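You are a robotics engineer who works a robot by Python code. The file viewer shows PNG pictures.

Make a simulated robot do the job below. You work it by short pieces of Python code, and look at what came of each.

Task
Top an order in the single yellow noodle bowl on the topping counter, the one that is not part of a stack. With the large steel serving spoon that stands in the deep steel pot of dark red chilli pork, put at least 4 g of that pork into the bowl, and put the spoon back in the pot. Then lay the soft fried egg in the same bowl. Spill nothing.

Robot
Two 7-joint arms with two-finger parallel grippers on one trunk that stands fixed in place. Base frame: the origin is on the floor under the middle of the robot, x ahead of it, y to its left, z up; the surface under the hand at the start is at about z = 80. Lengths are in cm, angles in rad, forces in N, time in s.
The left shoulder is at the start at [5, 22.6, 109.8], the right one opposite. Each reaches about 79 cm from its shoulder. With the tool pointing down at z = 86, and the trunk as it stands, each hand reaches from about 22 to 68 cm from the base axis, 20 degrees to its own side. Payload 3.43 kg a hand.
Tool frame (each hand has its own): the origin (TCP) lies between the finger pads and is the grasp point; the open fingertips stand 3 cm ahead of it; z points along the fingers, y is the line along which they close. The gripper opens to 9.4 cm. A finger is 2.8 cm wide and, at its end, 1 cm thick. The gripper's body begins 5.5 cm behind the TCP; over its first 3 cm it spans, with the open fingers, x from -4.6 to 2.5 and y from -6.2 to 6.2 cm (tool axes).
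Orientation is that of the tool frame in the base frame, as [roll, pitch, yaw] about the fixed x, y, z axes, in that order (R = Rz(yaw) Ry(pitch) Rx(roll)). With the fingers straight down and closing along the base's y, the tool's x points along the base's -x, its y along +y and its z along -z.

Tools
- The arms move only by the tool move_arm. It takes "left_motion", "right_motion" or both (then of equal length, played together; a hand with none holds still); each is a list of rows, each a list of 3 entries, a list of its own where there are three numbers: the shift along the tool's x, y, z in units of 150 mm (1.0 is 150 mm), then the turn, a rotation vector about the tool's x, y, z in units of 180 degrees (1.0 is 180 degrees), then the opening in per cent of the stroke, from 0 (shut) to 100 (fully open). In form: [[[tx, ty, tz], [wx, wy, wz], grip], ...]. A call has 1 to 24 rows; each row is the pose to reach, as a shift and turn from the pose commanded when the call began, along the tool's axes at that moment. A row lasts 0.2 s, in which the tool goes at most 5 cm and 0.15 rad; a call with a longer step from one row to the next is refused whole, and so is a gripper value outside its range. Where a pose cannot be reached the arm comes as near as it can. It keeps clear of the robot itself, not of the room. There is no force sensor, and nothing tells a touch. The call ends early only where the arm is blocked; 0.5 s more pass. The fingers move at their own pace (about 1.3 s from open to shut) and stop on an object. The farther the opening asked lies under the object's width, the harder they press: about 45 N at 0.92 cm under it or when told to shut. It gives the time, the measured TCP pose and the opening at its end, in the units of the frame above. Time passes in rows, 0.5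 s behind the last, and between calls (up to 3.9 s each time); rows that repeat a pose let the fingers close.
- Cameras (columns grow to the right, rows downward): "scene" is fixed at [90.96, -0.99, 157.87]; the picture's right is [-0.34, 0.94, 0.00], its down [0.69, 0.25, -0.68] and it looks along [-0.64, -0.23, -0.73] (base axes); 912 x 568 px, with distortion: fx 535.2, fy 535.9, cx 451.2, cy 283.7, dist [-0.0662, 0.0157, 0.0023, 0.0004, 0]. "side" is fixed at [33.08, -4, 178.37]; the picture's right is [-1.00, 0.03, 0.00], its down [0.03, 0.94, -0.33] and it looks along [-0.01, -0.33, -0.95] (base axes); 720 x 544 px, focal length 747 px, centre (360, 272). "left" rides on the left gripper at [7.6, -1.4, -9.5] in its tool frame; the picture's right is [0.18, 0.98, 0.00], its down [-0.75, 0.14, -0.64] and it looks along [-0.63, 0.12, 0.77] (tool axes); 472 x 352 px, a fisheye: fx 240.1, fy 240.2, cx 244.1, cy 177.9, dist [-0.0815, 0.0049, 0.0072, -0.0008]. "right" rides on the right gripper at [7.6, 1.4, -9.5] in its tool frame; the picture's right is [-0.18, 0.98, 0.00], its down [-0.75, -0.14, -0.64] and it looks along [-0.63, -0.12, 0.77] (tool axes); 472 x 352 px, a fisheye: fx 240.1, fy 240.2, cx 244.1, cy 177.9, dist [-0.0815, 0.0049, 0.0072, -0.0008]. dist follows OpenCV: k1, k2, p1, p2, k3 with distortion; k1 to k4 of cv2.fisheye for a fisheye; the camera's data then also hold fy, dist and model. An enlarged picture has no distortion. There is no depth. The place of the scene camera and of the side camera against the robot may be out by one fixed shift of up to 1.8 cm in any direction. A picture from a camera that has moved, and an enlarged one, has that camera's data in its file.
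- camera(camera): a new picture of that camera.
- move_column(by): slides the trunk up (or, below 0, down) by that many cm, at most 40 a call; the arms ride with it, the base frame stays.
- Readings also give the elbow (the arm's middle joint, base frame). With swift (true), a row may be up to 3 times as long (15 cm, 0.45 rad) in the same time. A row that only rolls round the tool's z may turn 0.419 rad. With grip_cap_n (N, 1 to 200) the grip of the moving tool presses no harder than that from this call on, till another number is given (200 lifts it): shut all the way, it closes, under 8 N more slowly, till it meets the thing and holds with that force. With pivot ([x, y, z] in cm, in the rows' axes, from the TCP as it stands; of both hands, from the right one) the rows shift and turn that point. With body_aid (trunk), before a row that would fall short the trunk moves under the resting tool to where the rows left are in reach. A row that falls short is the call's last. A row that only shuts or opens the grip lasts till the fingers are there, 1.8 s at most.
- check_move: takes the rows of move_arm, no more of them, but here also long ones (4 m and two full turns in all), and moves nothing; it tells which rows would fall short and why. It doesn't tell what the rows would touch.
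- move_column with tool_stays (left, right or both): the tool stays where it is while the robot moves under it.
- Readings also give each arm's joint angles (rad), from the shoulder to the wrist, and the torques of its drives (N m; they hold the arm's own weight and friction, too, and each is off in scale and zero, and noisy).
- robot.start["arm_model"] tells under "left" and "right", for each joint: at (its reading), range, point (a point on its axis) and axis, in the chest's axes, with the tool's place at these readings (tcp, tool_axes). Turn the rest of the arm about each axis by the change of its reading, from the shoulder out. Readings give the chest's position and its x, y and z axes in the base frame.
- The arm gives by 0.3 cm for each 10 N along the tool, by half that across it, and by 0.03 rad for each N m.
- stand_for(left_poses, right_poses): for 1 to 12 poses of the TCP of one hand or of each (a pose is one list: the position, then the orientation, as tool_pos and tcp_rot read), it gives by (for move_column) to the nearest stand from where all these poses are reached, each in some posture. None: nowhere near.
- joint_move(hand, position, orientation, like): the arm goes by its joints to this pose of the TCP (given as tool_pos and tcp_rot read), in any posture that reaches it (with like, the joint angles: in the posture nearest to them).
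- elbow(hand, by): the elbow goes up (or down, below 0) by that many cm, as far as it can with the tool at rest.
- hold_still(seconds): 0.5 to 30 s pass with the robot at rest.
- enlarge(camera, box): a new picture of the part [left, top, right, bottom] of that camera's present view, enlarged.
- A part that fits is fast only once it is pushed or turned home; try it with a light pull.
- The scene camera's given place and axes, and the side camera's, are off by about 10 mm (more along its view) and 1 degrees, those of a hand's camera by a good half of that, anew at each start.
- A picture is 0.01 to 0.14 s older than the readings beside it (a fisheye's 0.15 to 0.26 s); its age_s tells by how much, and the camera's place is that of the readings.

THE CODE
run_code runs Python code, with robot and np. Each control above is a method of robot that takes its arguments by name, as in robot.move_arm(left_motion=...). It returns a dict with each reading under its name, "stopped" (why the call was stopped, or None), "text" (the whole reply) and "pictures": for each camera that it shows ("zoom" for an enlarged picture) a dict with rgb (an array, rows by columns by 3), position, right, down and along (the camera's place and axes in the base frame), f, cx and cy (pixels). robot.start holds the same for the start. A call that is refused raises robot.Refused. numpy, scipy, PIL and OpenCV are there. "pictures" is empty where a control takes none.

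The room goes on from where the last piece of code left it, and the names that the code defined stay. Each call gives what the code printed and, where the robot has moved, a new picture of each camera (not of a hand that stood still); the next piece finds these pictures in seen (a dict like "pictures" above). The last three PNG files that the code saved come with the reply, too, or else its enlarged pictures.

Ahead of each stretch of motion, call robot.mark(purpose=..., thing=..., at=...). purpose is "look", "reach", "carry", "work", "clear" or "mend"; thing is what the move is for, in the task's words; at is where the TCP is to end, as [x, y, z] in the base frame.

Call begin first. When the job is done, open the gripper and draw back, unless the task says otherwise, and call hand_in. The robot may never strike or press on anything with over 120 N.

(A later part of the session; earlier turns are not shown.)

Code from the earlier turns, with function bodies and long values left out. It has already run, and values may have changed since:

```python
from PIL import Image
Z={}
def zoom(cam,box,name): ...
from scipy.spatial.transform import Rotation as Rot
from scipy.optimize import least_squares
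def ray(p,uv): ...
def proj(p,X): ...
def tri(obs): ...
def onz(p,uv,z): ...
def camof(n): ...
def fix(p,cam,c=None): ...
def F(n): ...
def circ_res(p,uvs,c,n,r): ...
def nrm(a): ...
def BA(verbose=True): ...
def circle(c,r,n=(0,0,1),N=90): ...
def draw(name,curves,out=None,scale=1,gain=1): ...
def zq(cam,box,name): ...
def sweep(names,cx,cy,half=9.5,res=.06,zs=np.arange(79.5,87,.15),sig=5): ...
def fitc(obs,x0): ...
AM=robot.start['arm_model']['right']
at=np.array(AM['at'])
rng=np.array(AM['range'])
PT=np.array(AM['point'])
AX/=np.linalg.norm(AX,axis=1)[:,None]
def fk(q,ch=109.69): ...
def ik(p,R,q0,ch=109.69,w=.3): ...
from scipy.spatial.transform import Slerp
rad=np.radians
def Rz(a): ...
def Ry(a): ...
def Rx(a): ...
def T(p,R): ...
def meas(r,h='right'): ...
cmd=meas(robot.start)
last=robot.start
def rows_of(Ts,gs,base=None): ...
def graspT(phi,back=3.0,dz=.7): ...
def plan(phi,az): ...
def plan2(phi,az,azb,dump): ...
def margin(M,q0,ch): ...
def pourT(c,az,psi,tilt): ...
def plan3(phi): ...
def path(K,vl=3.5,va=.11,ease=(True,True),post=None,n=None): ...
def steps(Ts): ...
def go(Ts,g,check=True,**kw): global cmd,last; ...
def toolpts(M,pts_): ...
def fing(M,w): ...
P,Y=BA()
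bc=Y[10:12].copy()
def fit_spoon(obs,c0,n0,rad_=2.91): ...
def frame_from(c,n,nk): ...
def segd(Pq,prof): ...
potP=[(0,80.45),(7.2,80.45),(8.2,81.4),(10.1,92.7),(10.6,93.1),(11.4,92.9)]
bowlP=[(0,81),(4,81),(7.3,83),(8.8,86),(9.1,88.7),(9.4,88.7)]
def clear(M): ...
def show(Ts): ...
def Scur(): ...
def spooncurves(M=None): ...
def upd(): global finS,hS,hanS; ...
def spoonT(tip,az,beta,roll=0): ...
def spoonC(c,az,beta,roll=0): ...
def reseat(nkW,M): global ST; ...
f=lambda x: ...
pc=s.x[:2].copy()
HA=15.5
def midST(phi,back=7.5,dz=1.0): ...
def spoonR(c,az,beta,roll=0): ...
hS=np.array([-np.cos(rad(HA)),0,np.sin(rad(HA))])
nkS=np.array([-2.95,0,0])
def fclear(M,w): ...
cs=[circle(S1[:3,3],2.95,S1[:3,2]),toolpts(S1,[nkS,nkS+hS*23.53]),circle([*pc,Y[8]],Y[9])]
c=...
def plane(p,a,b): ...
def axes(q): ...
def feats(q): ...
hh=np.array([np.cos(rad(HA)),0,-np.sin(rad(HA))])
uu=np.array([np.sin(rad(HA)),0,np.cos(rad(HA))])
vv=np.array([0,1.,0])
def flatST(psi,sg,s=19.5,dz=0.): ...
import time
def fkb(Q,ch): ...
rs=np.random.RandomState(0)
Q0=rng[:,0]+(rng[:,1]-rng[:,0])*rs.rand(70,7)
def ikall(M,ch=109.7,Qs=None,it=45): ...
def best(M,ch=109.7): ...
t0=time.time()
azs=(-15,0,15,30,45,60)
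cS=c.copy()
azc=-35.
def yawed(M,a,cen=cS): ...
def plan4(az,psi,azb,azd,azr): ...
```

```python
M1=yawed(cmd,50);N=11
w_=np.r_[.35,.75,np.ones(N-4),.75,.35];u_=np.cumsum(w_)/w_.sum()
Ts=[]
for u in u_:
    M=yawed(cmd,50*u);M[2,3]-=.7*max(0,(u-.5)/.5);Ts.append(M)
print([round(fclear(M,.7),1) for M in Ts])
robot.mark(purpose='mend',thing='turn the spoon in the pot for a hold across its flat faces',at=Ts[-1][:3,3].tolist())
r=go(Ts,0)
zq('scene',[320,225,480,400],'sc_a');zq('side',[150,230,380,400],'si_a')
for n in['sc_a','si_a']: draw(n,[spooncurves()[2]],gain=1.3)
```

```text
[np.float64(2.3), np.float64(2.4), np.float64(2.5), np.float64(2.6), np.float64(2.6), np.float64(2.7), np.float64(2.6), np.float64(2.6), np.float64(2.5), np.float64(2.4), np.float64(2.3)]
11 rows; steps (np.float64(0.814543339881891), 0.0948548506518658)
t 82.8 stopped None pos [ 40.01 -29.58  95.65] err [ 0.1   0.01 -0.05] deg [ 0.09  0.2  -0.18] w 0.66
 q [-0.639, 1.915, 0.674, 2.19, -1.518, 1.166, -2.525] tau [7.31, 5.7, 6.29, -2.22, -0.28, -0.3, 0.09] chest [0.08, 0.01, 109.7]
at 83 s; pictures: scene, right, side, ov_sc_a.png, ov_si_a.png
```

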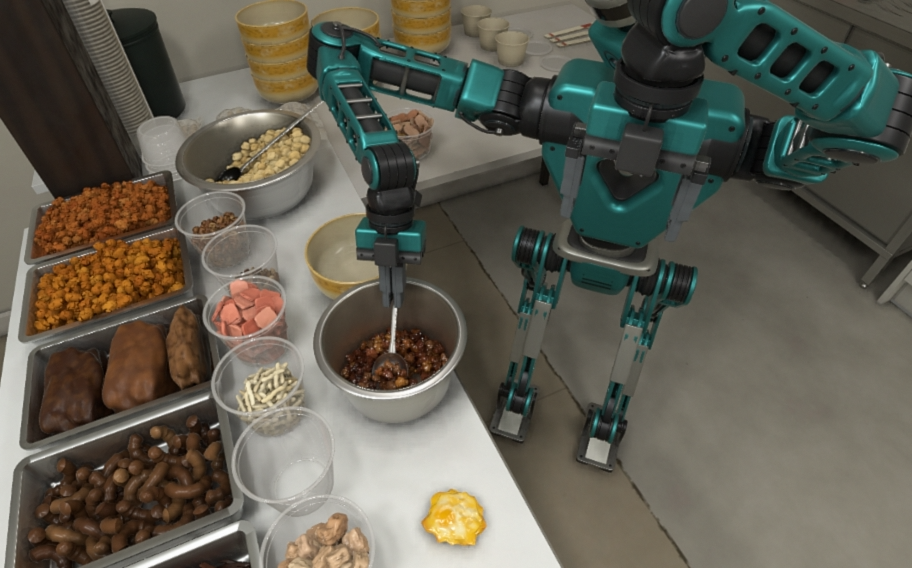

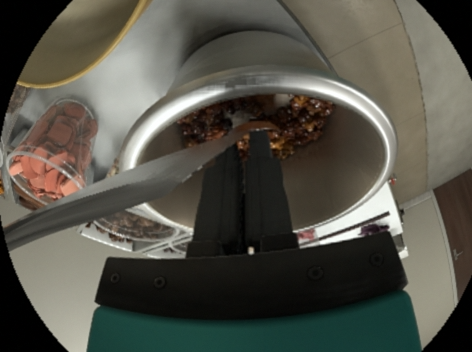

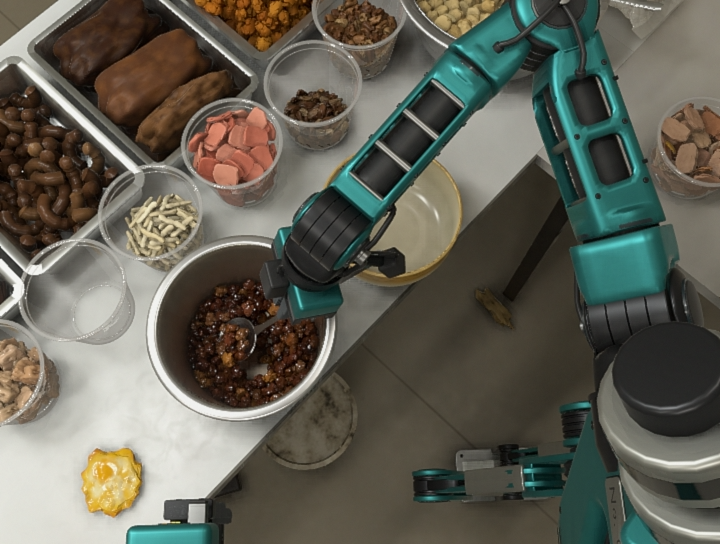

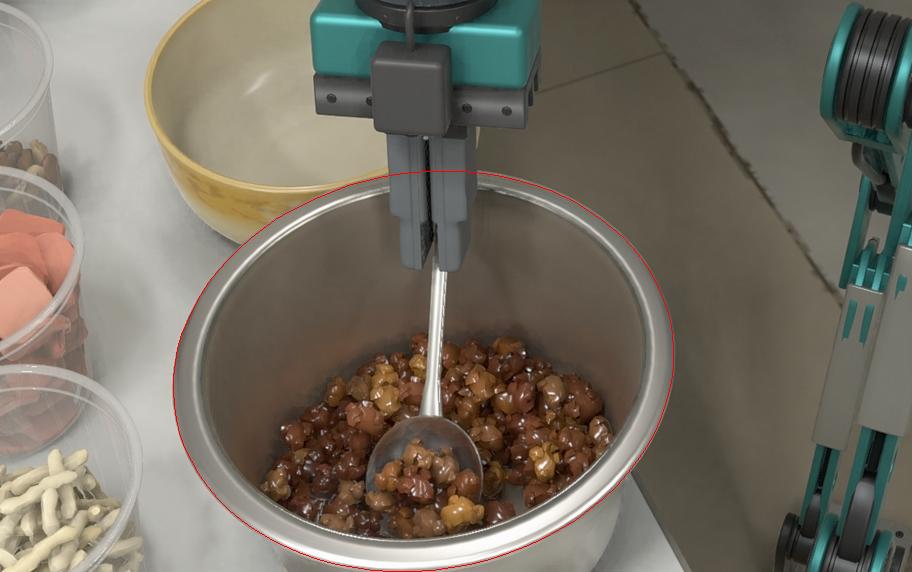

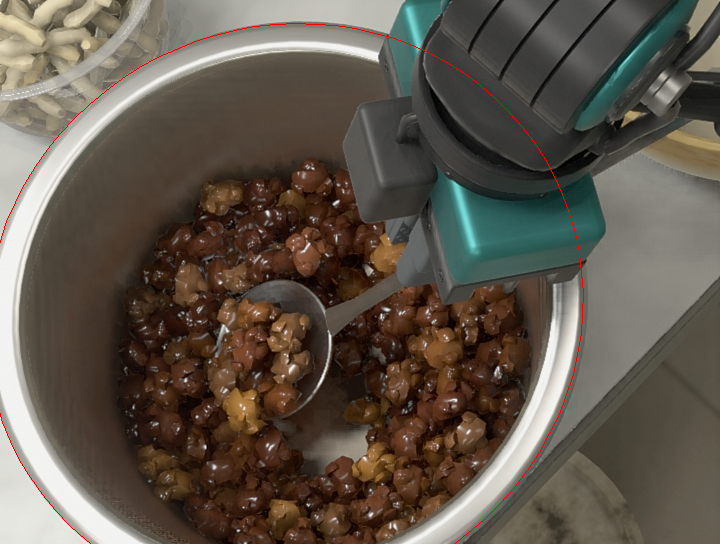

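```python
nk=tri([(F('sc_a'),(431,416)),(F('si_a'),(329,321))]);print(nk)
Mm=meas(last);gW=toolpts(Mm,[(1.3,0,2.9)])[0];hd=nk[0]-gW;hd/=np.linalg.norm(hd)
az1=np.degrees(np.arctan2(hd[1],hd[0]));sl1=np.degrees(np.arcsin(-hd[2]));print(az1,sl1)
def SfromNeck(nk_,az,sl):
    R_=Rz(az)@Ry(sl-HA);return T(nk_-R_@nkS,R_)
S1=SfromNeck(nk[0]-[0,0,.3],az1,39.5)
def boxpts(x,y,z,st=1.):
    g=[np.linspace(a,b,max(2,int((b-a)/st)+1)) for a,b in(x,y,z)];return np.array(np.meshgrid(*g)).reshape(3,-1).T
def gripper_pts(w):
    return np.vstack([boxpts((-1.4,1.4),(w/2,w/2+1.0),(0,3),.5),boxpts((-1.4,1.4),(-w/2-1,-w/2),(0,3),.5),boxpts((-1.7,1.7),(w/2,w/2+1.7),(-5.5,0),.6),boxpts((-1.7,1.7),(-w/2-1.7,-w/2),(-5.5,0),.6),
     boxpts((-2.5,2.5),(-5.2,5.2),(-11,-5.5)),boxpts((-4.6,-2.5),(-2,2),(-10,-5.5)),boxpts((6.6,10.2),(0,3),(-12.3,-8.6)),boxpts((-4,4),(-4,4),(-22,-11),2)])
def gclear(M,w,Sx):
    W=toolpts(M,gripper_pts(w));a,b=toolpts(Sx,[nkS,nkS-hh*23.5]);t=np.clip((W-a)@(b-a)/((b-a)@(b-a)),0,1)
    dh=np.linalg.norm(W-a-t[:,None]*(b-a),axis=1).min()
    return np.array([dh]+[segd(np.c_[np.linalg.norm(W[:,:2]-cc,axis=1),W[:,2]],pr).min() for cc,pr in((pc,potP),(bc,bowlP))])
Xf=flatST(45,1,20.3,-.7);Gf=S1@Xf;pre=T(Gf[:3,3]-6.5*Gf[:3,2],Gf[:3,:3]);print(Gf[:3,3],pre[:3,3])
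sl=Slerp([0,1],Rot.from_matrix([cmd[:3,:3],Gf[:3,:3]]));print(np.degrees(Rot.from_matrix(cmd[:3,:3].T@Gf[:3,:3]).magnitude()))
K=[cmd,T(cmd[:3,3]+[.3,-.3,4.5],sl(.03).as_matrix()),T([38,-34.5,104],sl(.3).as_matrix()),T([32.5,-39,104],sl(.72).as_matrix()),pre]
Ts=path(K,vl=3,va=.13)
for M in Ts: print(M[:3,3],gclear(M,3.0,S1))
print(gclear(Gf,3.,S1),gclear(Gf,.3,S1));print(robot.check_move(right_motion=rows_of(Ts,[32]*len(Ts)))['text'])
```

```text
(array([ 45.61, -28.11,  86.41]), array([0.05, 0.05]))
14.770422620663245 44.61877313940674
[ 30.71 -31.52  98.7 ] [ 28.45 -36.87 101.63]
90.20491556435032
[ 40.04 -29.61  96.86] [0.96 2.45 9.03]
[ 40.19 -29.75  99.1 ] [ 3.22  3.84 10.39]
[ 40.14 -30.18 101.  ] [ 5.2   5.11 11.48]
[ 39.63 -31.45 102.49] [ 5.94  5.91 11.86]
[ 38.84 -33.09 103.57] [ 6.34  6.68 11.95]
[ 38.01 -34.48 104.  ] [ 6.41  7.2  11.79]
[ 37.18 -35.57 104.  ] [ 6.23  7.43 11.48]
[ 36.22 -36.68 104.  ] [ 6.1   7.63 11.35]
[ 35.18 -37.7  104.  ] [ 6.02  7.99 11.39]
[ 34.09 -38.5  104.  ] [ 5.88  8.52 11.32]
[ 33.   -38.94 104.  ] [ 5.51  9.05 11.34]
[ 31.93 -38.95 103.92] [ 4.81  9.43 11.35]
[ 30.83 -38.61 103.43] [ 3.8   9.48 10.94]
[ 29.71 -37.95 102.64] [ 2.65  9.36 10.15]
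[ 28.85 -37.26 101.95] [1.94 9.23 9.42]
[ 28.45 -36.87 101.63] [1.8  9.17 9.08]
[1.5  4.35 6.91] [0.15 4.35 8.02]
every row is in reach
at 87 s; pictures: scene, side
```

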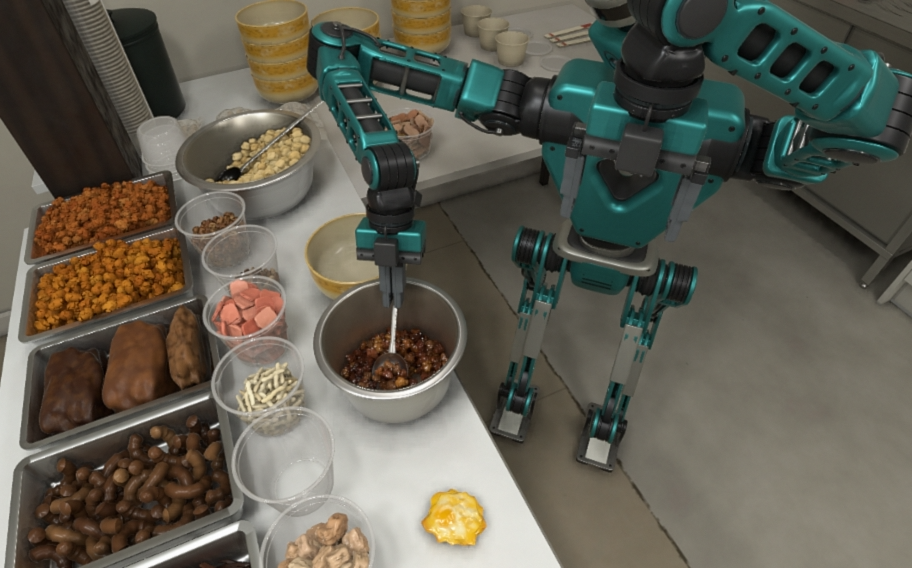

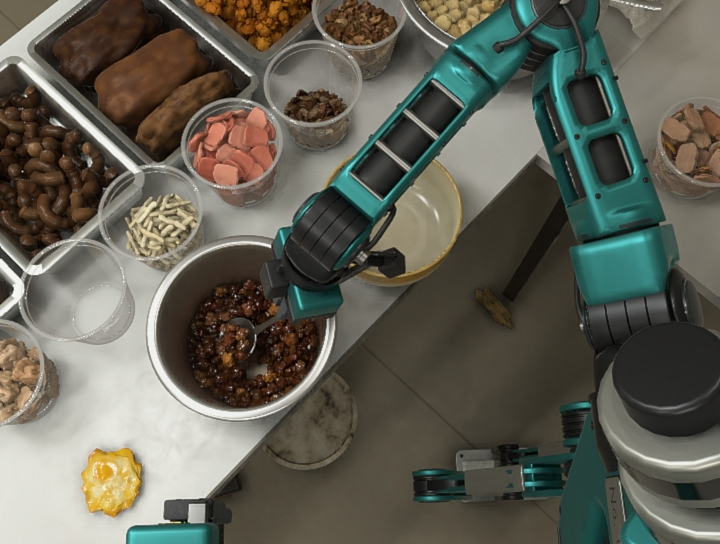

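```python
pre=T(Gf[:3,3]-8.5*Gf[:3,2],Gf[:3,:3])
K=[cmd,T(cmd[:3,3]+[.3,-.3,4.2],sl(.03).as_matrix()),T([37.6,-34.5,103],sl(.33).as_matrix()),T([32,-38.6,103.5],sl(.72).as_matrix()),pre]
Ts=path(K,vl=3.2,va=.135);print(np.min([gclear(M,3.0,S1) for M in Ts[1:]],0))
robot.mark(purpose='mend',thing='take the spoon across the flat faces of its handle',at=Gf[:3,3].tolist())
r=go([cmd.copy(),cmd.copy()]+Ts,32)
zq('scene',[320,225,480,400],'sc_a');zq('side',[180,220,420,400],'si_a');zq('right',[170,60,330,220],'r_a')
cs=[circle(S1[:3,3],2.95,S1[:3,2]),toolpts(S1,[nkS,nkS+hS*23.53]),circle([*pc,Y[8]],Y[9])]
for n in['sc_a','si_a','r_a']: draw(n,cs,gain=1.3,scale=2 if n[0]=='r' else 1)
```

```text
[ 3.04  4.02 10.3 ]
17 rows; steps (np.float64(2.383858101680576), 0.15333050681388924)
Traceback (most recent call last):
  File "code51", line 6, in <module>
    r=go([cmd.copy(),cmd.copy()]+Ts,32)
  File "code18", line 28, in go
    r=robot.move_arm(right_motion=rows,**kw);last=r;cmd=Ts[-1].copy();M=meas(r)
Refused: row 7 steps farther than a row can; nothing moved
at 87 s; pictures: scene, side
```

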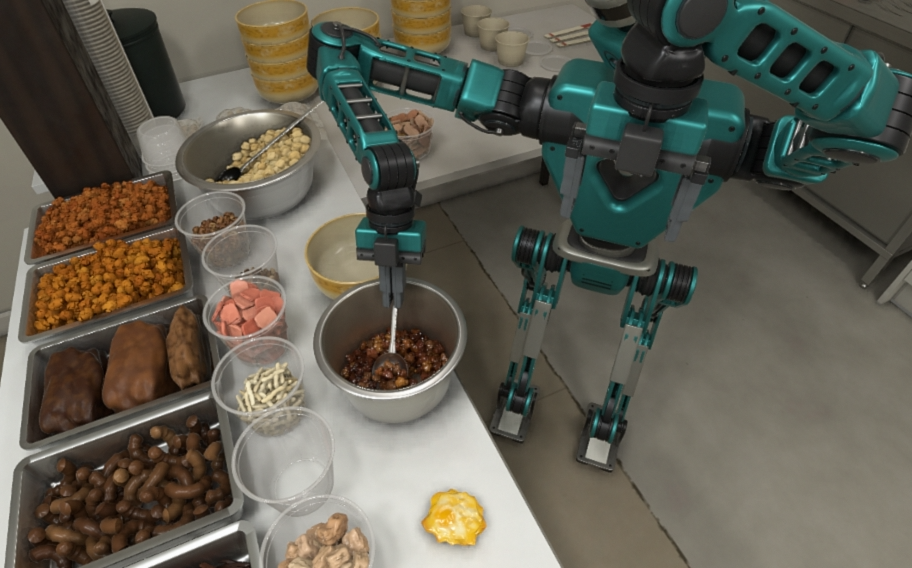

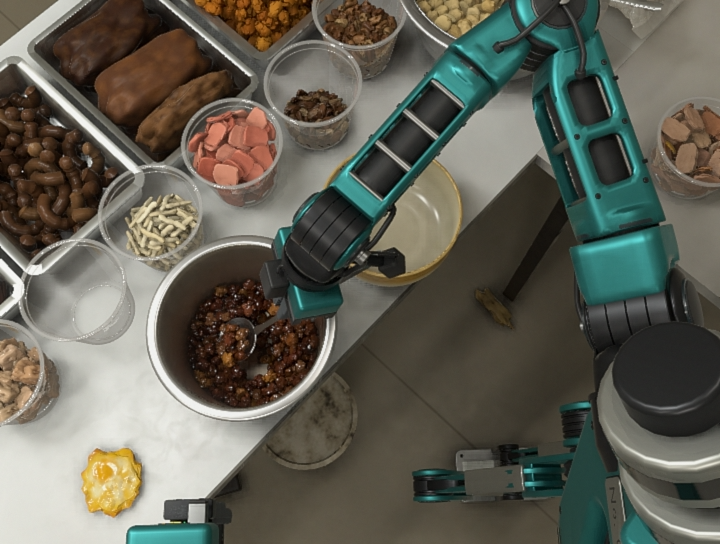

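```python
Ts=path(K,vl=3.2,va=.12)
r=go([cmd.copy(),cmd.copy()]+Ts,32)
zq('scene',[320,225,480,400],'sc_a');zq('side',[180,220,420,400],'si_a');zq('right',[170,60,330,220],'r_a')
cs=[circle(S1[:3,3],2.95,S1[:3,2]),toolpts(S1,[nkS,nkS+hS*23.53]),circle([*pc,Y[8]],Y[9])]
for n in['sc_a','si_a','r_a']: draw(n,cs,gain=1.3,scale=2 if n[0]=='r' else 1)
```

```text
18 rows; steps (np.float64(2.4420047743221476), 0.13854414059446)
t 95.6 stopped None pos [ 27.86 -38.46 102.54] err [0.1  0.06 0.01] deg [ 0.05  0.19 -0.21] w 3.05
 q [-0.49, 0.92, 1.087, 2.009, -0.897, 1.684, -1.963] tau [1.41, 8.68, 4.76, 0.82, 0.73, -0.51, 0.02] chest [-0.03, -0.08, 109.82]
at 96 s; pictures: scene, right, side, ov_sc_a.png, ov_si_a.png, ov_r_a.png
```

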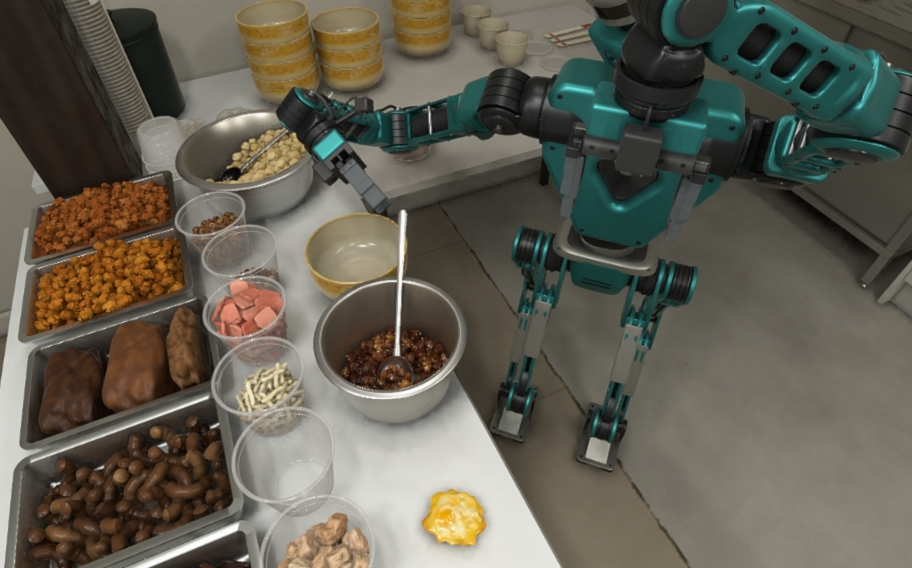

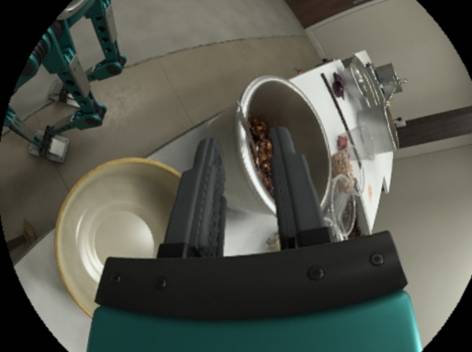

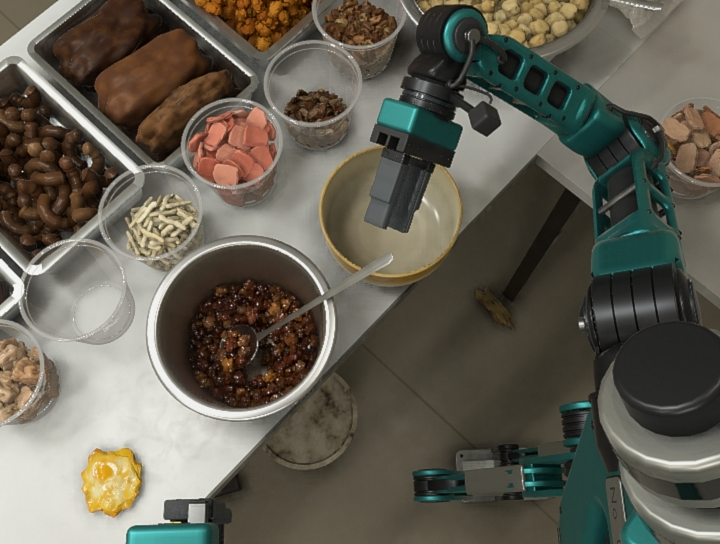

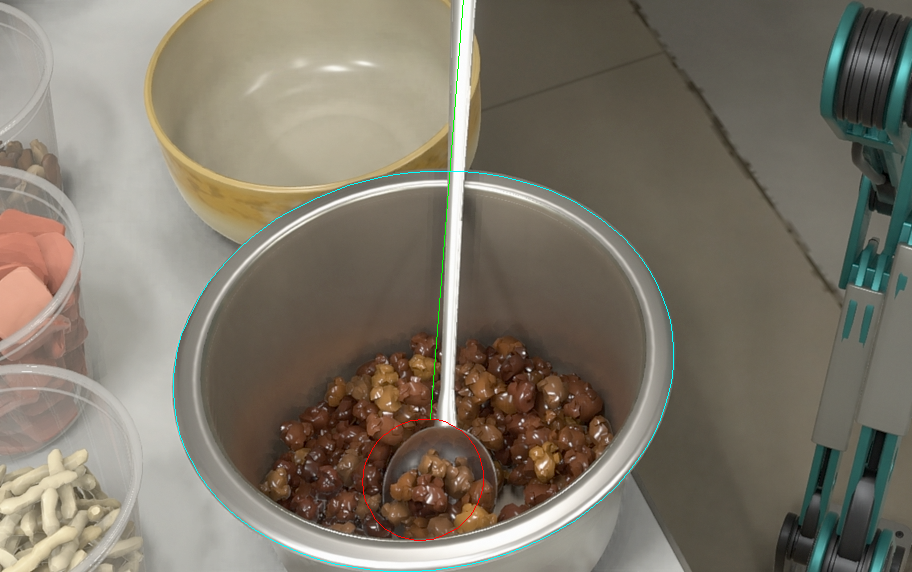

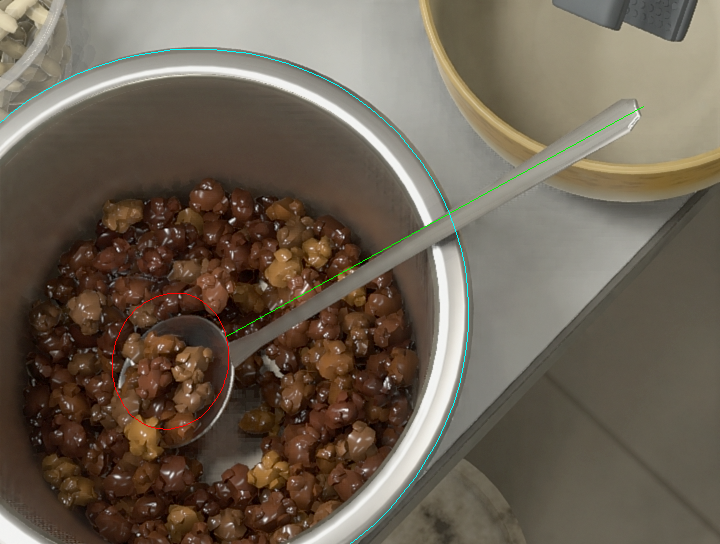

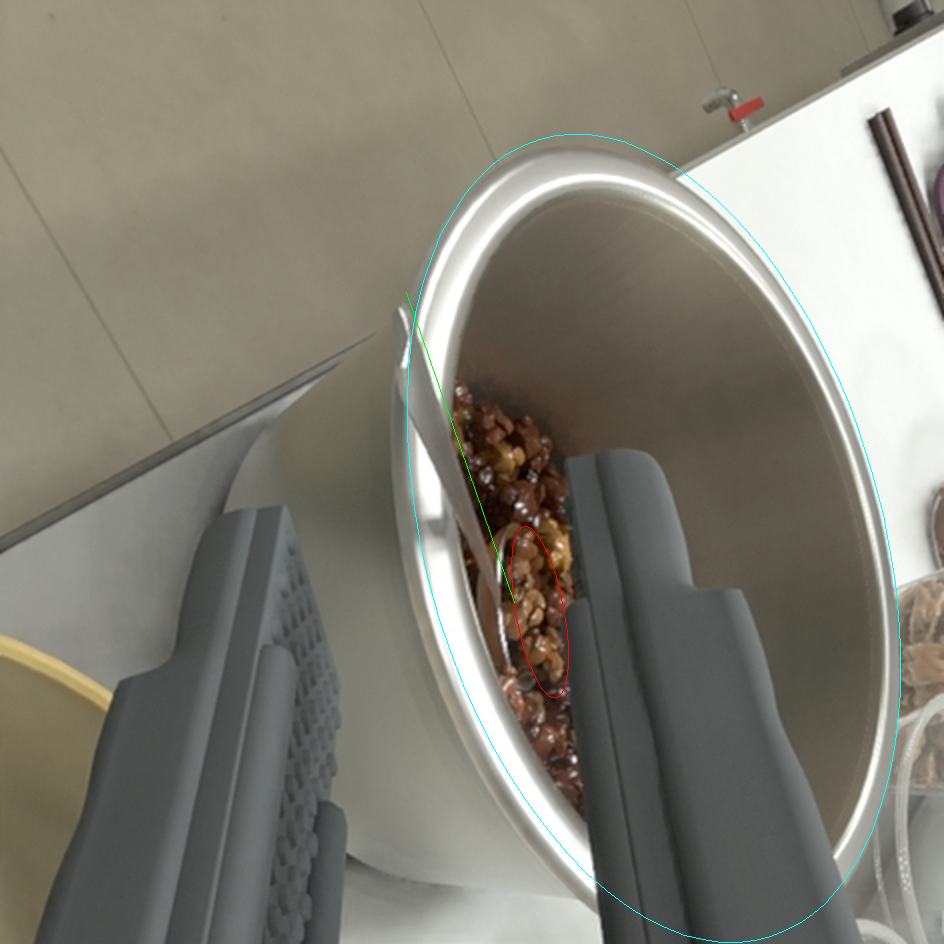

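```python
print(last['right_elbow'])
zq('scene',[375,195,430,250],'sc_e');zq('side',[355,235,410,285],'si_e');zq('scene',[365,340,425,395],'sc_b');zq('side',[205,310,275,380],'si_b');zq('right',[222,85,267,130],'r_e')
draw('sc_b',[],gain=1.4);draw('si_b',[],gain=1.4)
im=Image.new('RGB',(912+720+472,572))
for n,x in(('sc_e',0),('si_e',912),('r_e',1632)): im.paste(Image.fromarray(Z[n]['rgb']),(x,0))
im.save('ends.png')
```

```text
[-2.37, -48.02, 94.38]
at 96 s; pictures: ov_sc_b.png, ov_si_b.png
```

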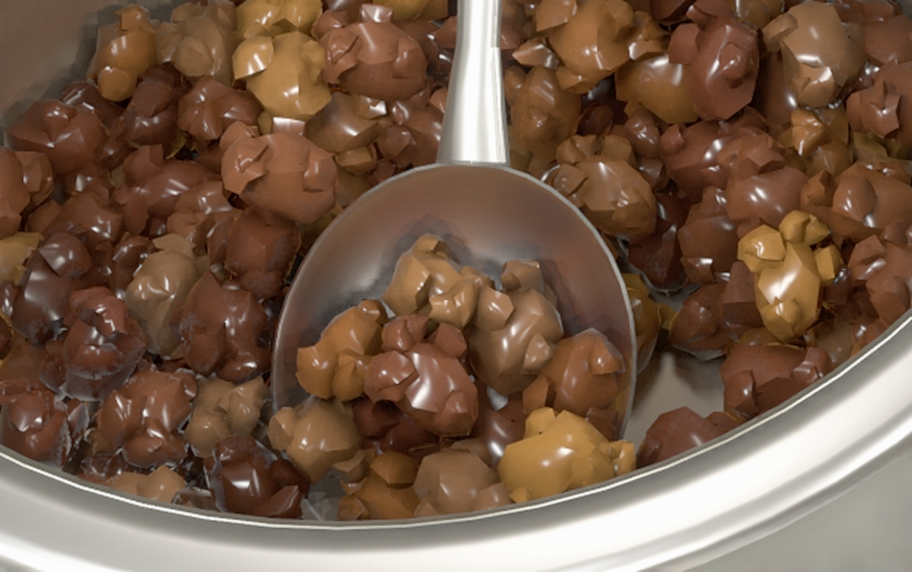

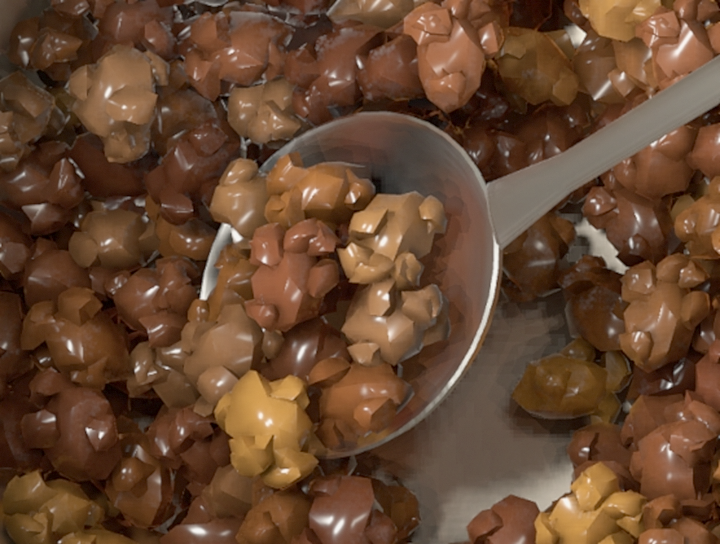

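View /workdir/runs/start0/ends.png

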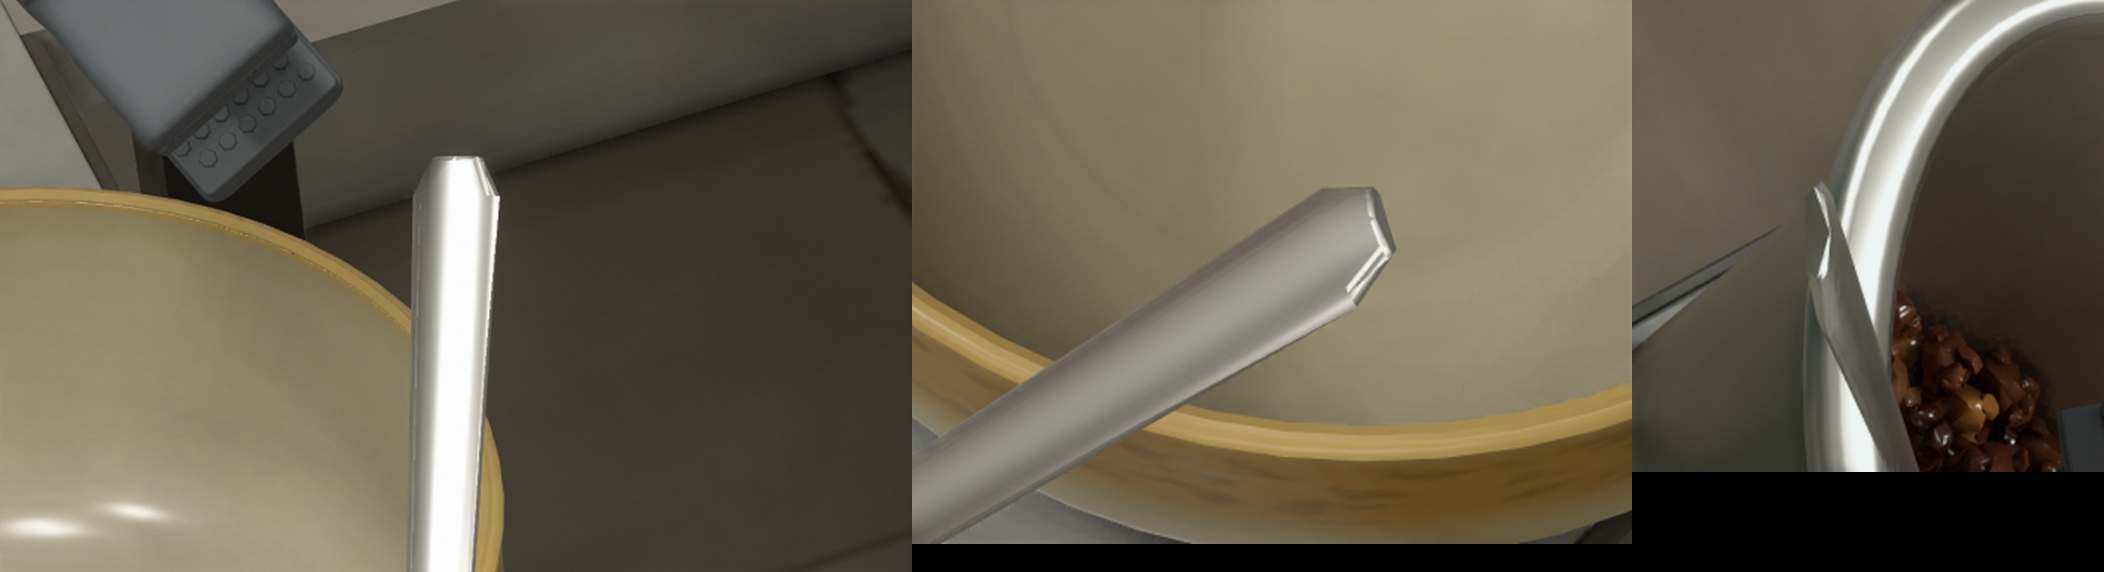

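```python
nk=tri([(F('sc_b'),(473,163)),(F('si_b'),(495,216))]);E=tri([(F('sc_e'),(458,156)),(F('si_e'),(1385-912,220)),(F('r_e'),(1819-1632,232))]);print(nk,E,tri([(F('sc_e'),(458,156)),(F('si_e'),(1385-912,220))]))
hd=nk[0]-E[0];print(np.linalg.norm(hd));hd/=np.linalg.norm(hd)
az1=np.degrees(np.arctan2(hd[1],hd[0]));sl1=np.degrees(np.arcsin(-hd[2]));print(az1,sl1)
S1=SfromNeck(nk[0],az1,sl1)
c,n,e=fit_spoon({'sc_b':[(470,163),(410,170),(345,208),(298,268),(275,340),(272,400),(540,178),(600,230),(630,300),(636,370),(625,435)],'si_b':[(380,112),(320,128),(265,165),(435,125),(475,165),(499,250),(490,320),(455,385),(400,433),(340,458),(203,285),(220,228)]},S1[:3,3],S1[:3,2],2.98)
print(c,S1[:3,3],'normal in frame',S1[:3,:3].T@n,e)
def track(Ts,q):
    out=[]
    for M in Ts:
        q,e=ik(M[:3,3],M[:3,:3],q,w=.2);out.append((q,e,fk(q)[2][3]))
    return out
o=track(Ts,np.array([-0.639,1.915,0.674,2.19,-1.518,1.166,-2.525]));print('test',o[-1],last['right_joint angles'])
def plan5(X,az,azb=-5,azd=-10):
    K=[S1,spoonC((49,-26.6,90),az,8),spoonC((47.5,-27.5,96),az-2,4),spoonC((37.5,-35.5,96),(az+azb)/2,4),spoonC((*bc,94),azb,6)]
    K+=[spoonT((*bc,z),a,b) for z,a,b in [(87,azb,30),(85,(azb+azd)/2,60),(84.5,azd,90)]]
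    return K
K=plan5(Xf,az1);Tp=path(K,vl=5,va=.25,post=Xf)
q=np.array(last['right_joint angles'])
for M,(q_,e,el) in zip(Tp,track(Tp,q)): print(M[:3,3],q_,'%.1f'%e,el)
```

```text
(array([ 45.43, -27.4 ,  85.63]), array([0.01, 0.01])) (array([ 28.24, -32.89, 100.71]), array([0.14, 0.08, 0.2 ])) (array([ 28.24, -32.76, 100.86]), array([0.01, 0.01]))
23.51155220822135
17.714756537503682 39.89141837459619
[ 48.03 -26.65  84.38] [ 47.99 -26.59  84.41] normal in frame [-0.01 -0.19  0.98] 0.10197730969091293
test (array([-0.52,  0.93,  1.1 ,  2.01, -0.89,  1.67, -1.97]), np.float64(1.2672009717042473e-05), array([ -2.53, -47.95,  94.67])) [-0.49, 0.92, 1.087, 2.009, -0.897, 1.684, -1.963]
[ 29.99 -32.02  97.93] [-0.45  0.82  0.84  2.15 -1.01  1.49 -2.08] 0.0 [ -2.36 -45.75  91.38]
[ 28.86 -32.51  98.04] [-0.45  0.69  0.89  2.16 -0.99  1.51 -2.23] 0.0 [ -3.62 -43.11  88.94]
[ 27.42 -32.75 101.92] [-0.44  0.68  1.01  2.21 -0.91  1.52 -2.17] 0.0 [ -3.6  -43.05  88.87]
[ 25.1  -33.35 102.81] [-0.48  0.63  1.13  2.25 -0.87  1.56 -2.13] 0.0 [ -5.09 -41.81  88.37]
[ 21.02 -35.15 102.81] [-0.54  0.52  1.32  2.27 -0.81  1.67 -2.13] 0.0 [ -7.71 -39.33  87.69]
[ 16.59 -37.14 102.82] [-0.6   0.43  1.5   2.24 -0.73  1.78 -2.14] 0.0 [-10.09 -36.92  87.48]
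[ 12.57 -38.85 102.66] [-0.74  0.34  1.63  2.2  -0.66  1.81 -2.23] 0.0 [-14.   -34.53  89.12]
[  8.73 -40.49 102.16] [-0.92  0.24  1.7   2.14 -0.59  1.81 -2.37] 0.0 [-18.25 -31.66  92.26]
[  6.18 -41.15 101.52] [-0.98  0.18  1.72  2.09 -0.58  1.85 -2.43] 0.0 [-19.65 -30.03  93.45]
[  6.56 -41.2  102.51] [-1.01  0.28  1.79  2.12 -0.62  1.9  -2.19] 0.0 [-19.49 -32.7   94.71]
[  9.81 -41.43 105.  ] [-1.01  0.5   1.84  2.13 -0.65  1.91 -1.82] 0.0 [-17.07 -38.88  96.5 ]
[ 13.9  -41.6  107.31] [-1.    0.74  1.83  2.11 -0.68  1.91 -1.51] 0.0 [-13.01 -44.56  98.8 ]
[ 18.44 -41.86 108.96] [-0.99  0.98  1.77  2.02 -0.72  1.91 -1.27] 0.0 [ -8.05 -48.87 101.65]
[ 23.12 -42.36 109.96] [-0.98  1.19  1.68  1.88 -0.74  1.93 -1.11] 0.0 [ -2.86 -51.55 104.71]
[ 27.84 -43.04 110.16] [-0.97  1.39  1.55  1.7  -0.74  1.95 -1.03] 0.0 [  2.13 -52.8  107.66]
[ 31.3  -43.64 109.83] [-0.96  1.53  1.42  1.53 -0.73  1.97 -1.01] 0.0 [  5.74 -53.   109.85]
[ 32.88 -43.94 109.53] [-0.58  1.6   0.98  1.45 -0.7   1.97 -1.02] 0.0 [  7.31 -52.88 111.17]
at 96 s; pictures: none, as the robot has not moved
```

```python
for ro in(0,11):
    Sx=S1@T(nkS,Rot.from_rotvec(hh*rad(ro)).as_matrix())@T(-nkS,np.eye(3))
    print(ro,[proj(F(n),toolpts(Sx,[nkS-hh*22.9+vv*.72,nkS-hh*22.9-vv*.72,nkS-hh*23.5])).round(0).tolist() for n in('r_e','sc_e','si_e')])
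print('side table edge',onz(F('sc_far'),(478,412),80.2),onz(F('sc_far'),(830,312),80.2))
print('cup',fitc({'sc_far':[(513,262),(535,238),(575,231),(612,243),(623,262),(600,285),(560,290),(525,280)],'s_side':[(680,100),(653,140),(680,188),(710,98)]},[-18,-53,88,6]))
S1r=S1@T(nkS,Rot.from_rotvec(hh*rad(10)).as_matrix())@T(-nkS,np.eye(3))
Gf=S1r@Xf
K=plan5(Xf,az1);K[0]=S1r;Tp=[Gf]+path(K,vl=5,va=.25,post=Xf)
def elbow_to(q,M,z):
    def f(x):
        pp,RR,js=fk(x);return np.r_[(pp-M[:3,3])*3,Rot.from_matrix(RR@M[:3,:3].T).as_rotvec()*60,js[3][2]-z]
    s=least_squares(f,q,bounds=(rng[:,0],rng[:,1]));return s.x,np.abs(s.fun).max()
qq=q.copy()
for z in [100,106,112,118,124,128]:
    qq,e=elbow_to(qq,cmd,z);o=track(Tp,qq)
    print(z,qq,'%.2f'%e,'max err %.2f'%max(a[1] for a in o),'min margin %.2f'%min(np.minimum(a[0]-rng[:,0],rng[:,1]-a[0]).min() for a in o),'elbow z',np.round([a[2][2] for a in o]))
```

```text
0 [[[178.0, 156.0], [204.0, 311.0], [181.0, 209.0]], [[495.0, 202.0], [404.0, 199.0], [451.0, 163.0]], [[452.0, 301.0], [404.0, 177.0], [471.0, 213.0]]]
11 [[[193.0, 154.0], [189.0, 313.0], [181.0, 209.0]], [[493.0, 200.0], [406.0, 201.0], [451.0, 163.0]], [[444.0, 299.0], [412.0, 179.0], [471.0, 213.0]]]
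side table edge [  5.39 -54.87  80.2 ] [-28.59 -21.45  80.2 ]
cup (array([-14.66, -51.43,  89.4 ,   6.82]), np.float64(0.6923171376461021))
100 [-0.88  1.01  1.25  2.01 -0.75  1.51 -2.13] 0.00 max err 0.01 min margin 0.03 elbow z [100.  99.  97.  96.  95.  94.  94.  94.  93.  93.  95.  96.  99. 102. 105. 108. 110. 111.]
106 [-1.15  1.06  1.39  2.   -0.65  1.41 -2.24] 2.03 max err 0.01 min margin 0.03 elbow z [101. 100.  98.  97.  96.  95.  94.  94.  93.  93.  95.  96.  99. 102. 105. 108. 110. 111.]
112 [-1.15  1.07  1.39  1.99 -0.65  1.42 -2.24] 7.85 max err 0.01 min margin 0.03 elbow z [101. 100.  98.  97.  96.  95.  94.  94.  93.  93.  95.  96.  99. 102. 105. 108. 110. 111.]
118 [-1.15  1.09  1.39  1.98 -0.64  1.43 -2.23] 13.66 max err 0.01 min margin 0.03 elbow z [101. 100.  98.  97.  96.  95.  94.  94.  93.  93.  95.  96.  99. 102. 105. 108. 110. 111.]
124 [-1.15  1.11  1.39  1.97 -0.64  1.44 -2.23] 19.47 max err 0.01 min margin 0.03 elbow z [101. 100.  98.  97.  96.  95.  94.  94.  93.  93.  95.  96.  99. 102. 105. 108. 110. 111.]
128 [-1.15  1.12  1.39  1.96 -0.64  1.44 -2.23] 23.34 max err 0.01 min margin 0.03 elbow z [101. 100.  98.  97.  96.  95.  94.  94.  93.  93.  95.  96.  99. 102. 105. 108. 110. 111.]
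at 96 s; pictures: none, as the robot has not moved
```

```python
obsP={'cup':np.vstack([circle([-14.7,-51.4,89.4],6.8),circle([-18.4,-53.4,90],6.5)]),'basin':circle([10.5,-78,92.7],15.4),'sp2':np.linspace([9.6,-83.8,84.9],[-13.3,-70.4,96],20)}
def armclear(q,ch):
    p,R,js=fk(q,ch);pts_=np.vstack([np.linspace(js[1],js[3],10),np.linspace(js[3],js[5],12),np.linspace(js[5],p-R[:,2]*7,5)])
    return np.array([np.linalg.norm(pts_[:,None]-v[None],axis=2).min()-5.5 for v in obsP.values()]+[pts_[:,2].min()-5.5-80.2])
def track(Ts,q,ch=109.7):
    out=[]
    for M in Ts:
        q,e=ik(M[:3,3],M[:3,:3],q,ch,w=.2);out.append((q,e,fk(q,ch)[2][3]))
    return out
def plan6(azb,azd):
    K=[S1r,spoonC((48.6,-26.5,89.5),az1,10,3),spoonC((47,-27.8,95.8),az1-3,6),spoonC((37.5,-36,96),(az1+azb)/2,6),spoonC((bc[0]+2.5,bc[1]+.5,94),azb,10)]
    K+=[spoonT((bc[0]+dx,bc[1],z),a,b) for dx,z,a,b in [(2,87.5,azb,30),(.5,85,(azb+azd)/2,60),(-.5,84.5,azd,88)]]
    return K
for azb,azd in[(-5,-10),(3,-10),(-12,-15)]:
  Tp=[Gf]+path(plan6(azb,azd),vl=5,va=.25,post=Xf)
  for de,dc in[(0,0),(5.5,0),(0,6),(0,10),(5,6)]:
    qq=q.copy()
    for k in np.linspace(0,dc,5): qq,_=ik(cmd[:3,3],cmd[:3,:3],qq,109.7+k,w=.2)
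    if de:
        M=cmd.copy();M[2,3]-=dc;qq,_=elbow_to(qq,M,fk(qq)[2][3][2]+de)
    o=track(Tp,qq,109.7+dc)
    print(azb,azd,'elbow',de,'trunk',dc,'err %.2f'%max(a[1] for a in o),'margin %.2f'%min(np.minimum(a[0]-rng[:,0],rng[:,1]-a[0]).min() for a in o),'clear',np.min([armclear(a[0],109.7+dc) for a in o],0))
```

```text
-5 -10 elbow 0 trunk 0 err 0.01 margin 0.03 clear [ 0.95 11.02 17.21  2.19]
-5 -10 elbow 5.5 trunk 0 err 0.01 margin 0.03 clear [ 0.31 10.76 17.21  7.63]
-5 -10 elbow 0 trunk 6 err 0.00 margin 0.13 clear [ 2.95 12.29 18.17  7.6 ]
-5 -10 elbow 0 trunk 10 err 0.00 margin 0.18 clear [ 5.47 12.87 18.17 10.75]
-5 -10 elbow 5 trunk 6 err 0.00 margin 0.13 clear [ 4.24 12.04 18.17 12.81]
3 -10 elbow 0 trunk 0 err 0.01 margin 0.03 clear [ 0.01 11.02 15.69  2.76]
3 -10 elbow 5.5 trunk 0 err 0.01 margin 0.03 clear [ 0.15 10.76 15.69  8.44]
3 -10 elbow 0 trunk 6 err 0.01 margin 0.09 clear [ 2.92 12.13 15.9   7.6 ]
3 -10 elbow 0 trunk 10 err 0.00 margin 0.12 clear [ 5.48 12.13 15.9  10.75]
3 -10 elbow 5 trunk 6 err 0.01 margin 0.09 clear [ 4.24 12.04 15.9  12.86]
-12 -15 elbow 0 trunk 0 err 0.01 margin 0.06 clear [ 0.97 11.02 17.11  1.52]
-12 -15 elbow 5.5 trunk 0 err 0.01 margin 0.06 clear [ 0.27 10.76 17.11  7.06]
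-12 -15 elbow 0 trunk 6 err 0.00 margin 0.17 clear [ 2.95 12.29 19.34  7.6 ]
-12 -15 elbow 0 trunk 10 err 0.00 margin 0.20 clear [ 5.47 12.87 21.05 10.75]
-12 -15 elbow 5 trunk 6 err 0.00 margin 0.17 clear [ 4.24 12.04 19.34 12.45]
at 96 s; pictures: none, as the robot has not moved
```

```python
robot.mark(purpose='reach',thing='large steel serving spoon (trunk up so the elbow clears the side table)',at=cmd[:3,3].tolist())
r=robot.move_column(by=11,tool_stays='right');last=r;print(r['text'])
print(meas(r)[:3,3]-cmd[:3,3],np.degrees(Rot.from_matrix(cmd[:3,:3].T@meas(r)[:3,:3]).as_rotvec()))
CH=r['chest position'][2]
K=plan6(-8,-12)+[spoonT((*bc,88),-8,45)]+[spoonC(p,a,b) for p,a,b in [((36,-37,97),0,30),((48,-27,95),3,28),((50.5,-27,83.5),3,25)]]
K=[k@Xf for k in K];K+=[T(K[-1][:3,3]-8*K[-1][:3,2],K[-1][:3,:3])]
print(robot.check_move(right_motion=rows_of(K,[0]*len(K)))['text'])
Tp=[Gf]+path(plan6(-8,-12),vl=5,va=.25,post=Xf);o=track(Tp,np.array(r['right_joint angles']),CH)
print(np.min([armclear(a[0],CH) for a in o],0))
```

```text
t: 97.8
left_tool_pos: [43.55, -0.1, 134.49]
left_tcp_rot: [3.141, 0.001, 3.141]
left_width: 9.39
left_joint angles: [2.257, 0.028, -1.532, 0.913, -1.023, 2.009, -2.115]
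left_joint torques: [12.08, 1.91, 2.98, -2.15, 0.17, 0.2, -0.17]
left_elbow: [28.56, 21.51, 140.15]
right_tool_pos: [27.76, -38.54, 102.5]
right_tcp_rot: [2.099, -0.465, 2.489]
right_width: 3.05
right_joint angles: [-0.55, 0.745, 0.887, 1.953, -1.08, 1.641, -2.26]
right_joint torques: [0.46, 7.81, 4.88, 3.18, 0.88, -0.37, 0.09]
right_elbow: [-5.02, -44.34, 101.97]
trunk travel left (down, up): [-23.5, 3.2]
chest position: [0.04, -0.01, 120.86]
chest axes: [[1.0, 0.0, 0.0], [0.0, 1.0, -0.0001], [0.0, 0.0001, 1.0]]
[ 0.   -0.02 -0.03] [ 0.11  0.1  -0.16]
every row is in reach
[ 6.3  12.99 19.32 11.95]
at 98 s; pictures: scene, left, side
```

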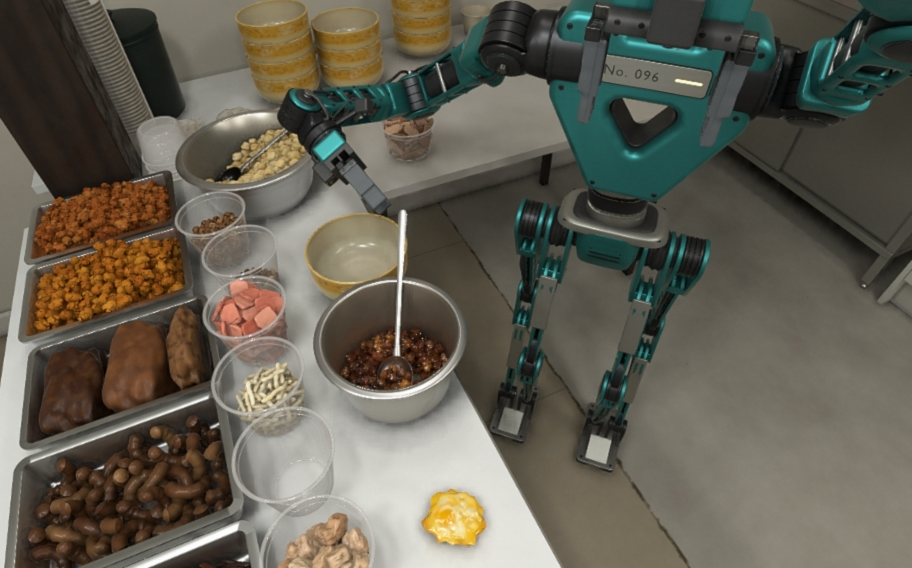

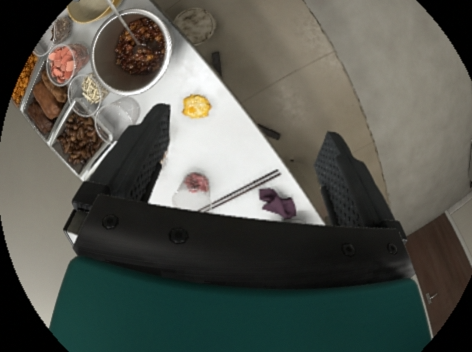

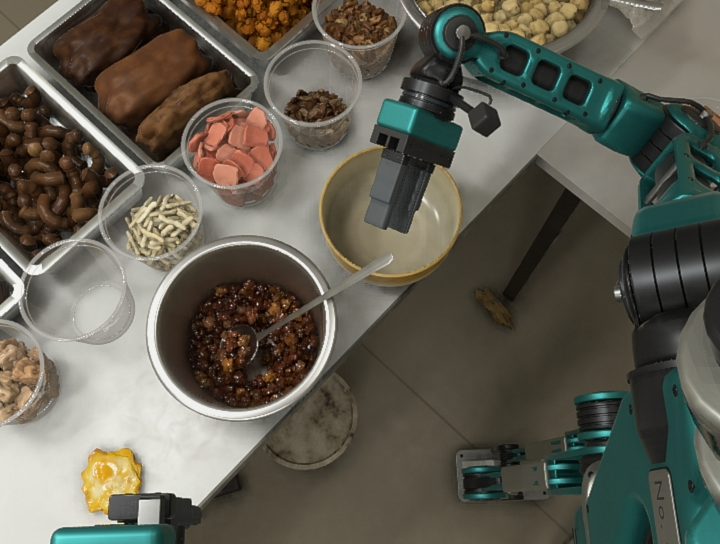

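```python
K=[cmd,T(Gf[:3,3]-5.2*Gf[:3,2],Gf[:3,:3]),Gf];Ts=path(K,vl=2.0,va=.1)
print(np.min([gclear(M,2.6,S1r) for M in Ts],0))
robot.mark(purpose='reach',thing='large steel serving spoon',at=Gf[:3,3].tolist())
r=go(Ts,np.linspace(31,24,len(Ts)))
zq('right',[195,125,315,245],'r_f');Mm=meas(last);w=last['right_width']
draw('r_f',[toolpts(S1r,[nkS-hh*s for s in(0,10,18,20,23.5)]),toolpts(Gf,[(2.6,0,-2.9),(0,0,-.7),(-1.4,0,.7)])]+fing(Mm,w),gain=1.6,scale=2)
print((np.linalg.inv(Mm)@np.r_[E[0],1])[:3],(np.linalg.inv(Mm)@np.r_[nk[0],1])[:3])
```

```text
[1.14 4.12 6.75]
7 rows; steps (np.float64(1.692794188611681), 0.06811590345282242)
t 99.7 stopped None pos [ 31.01 -31.45  98.41] err [0.15 0.1  0.01] deg [-0.03 -0.08 -0.  ] w 2.66
 q [-0.478, 0.639, 0.62, 2.032, -1.19, 1.428, -2.175] tau [1.94, 6.6, 4.03, 3.94, 0.83, -0.43, 0.11] chest [0.03, -0.02, 120.86]
[ 2.31 -0.11 -3.11] [-14.29  -0.12  13.54]
at 100 s; pictures: scene, right, side, ov_r_f.png
```

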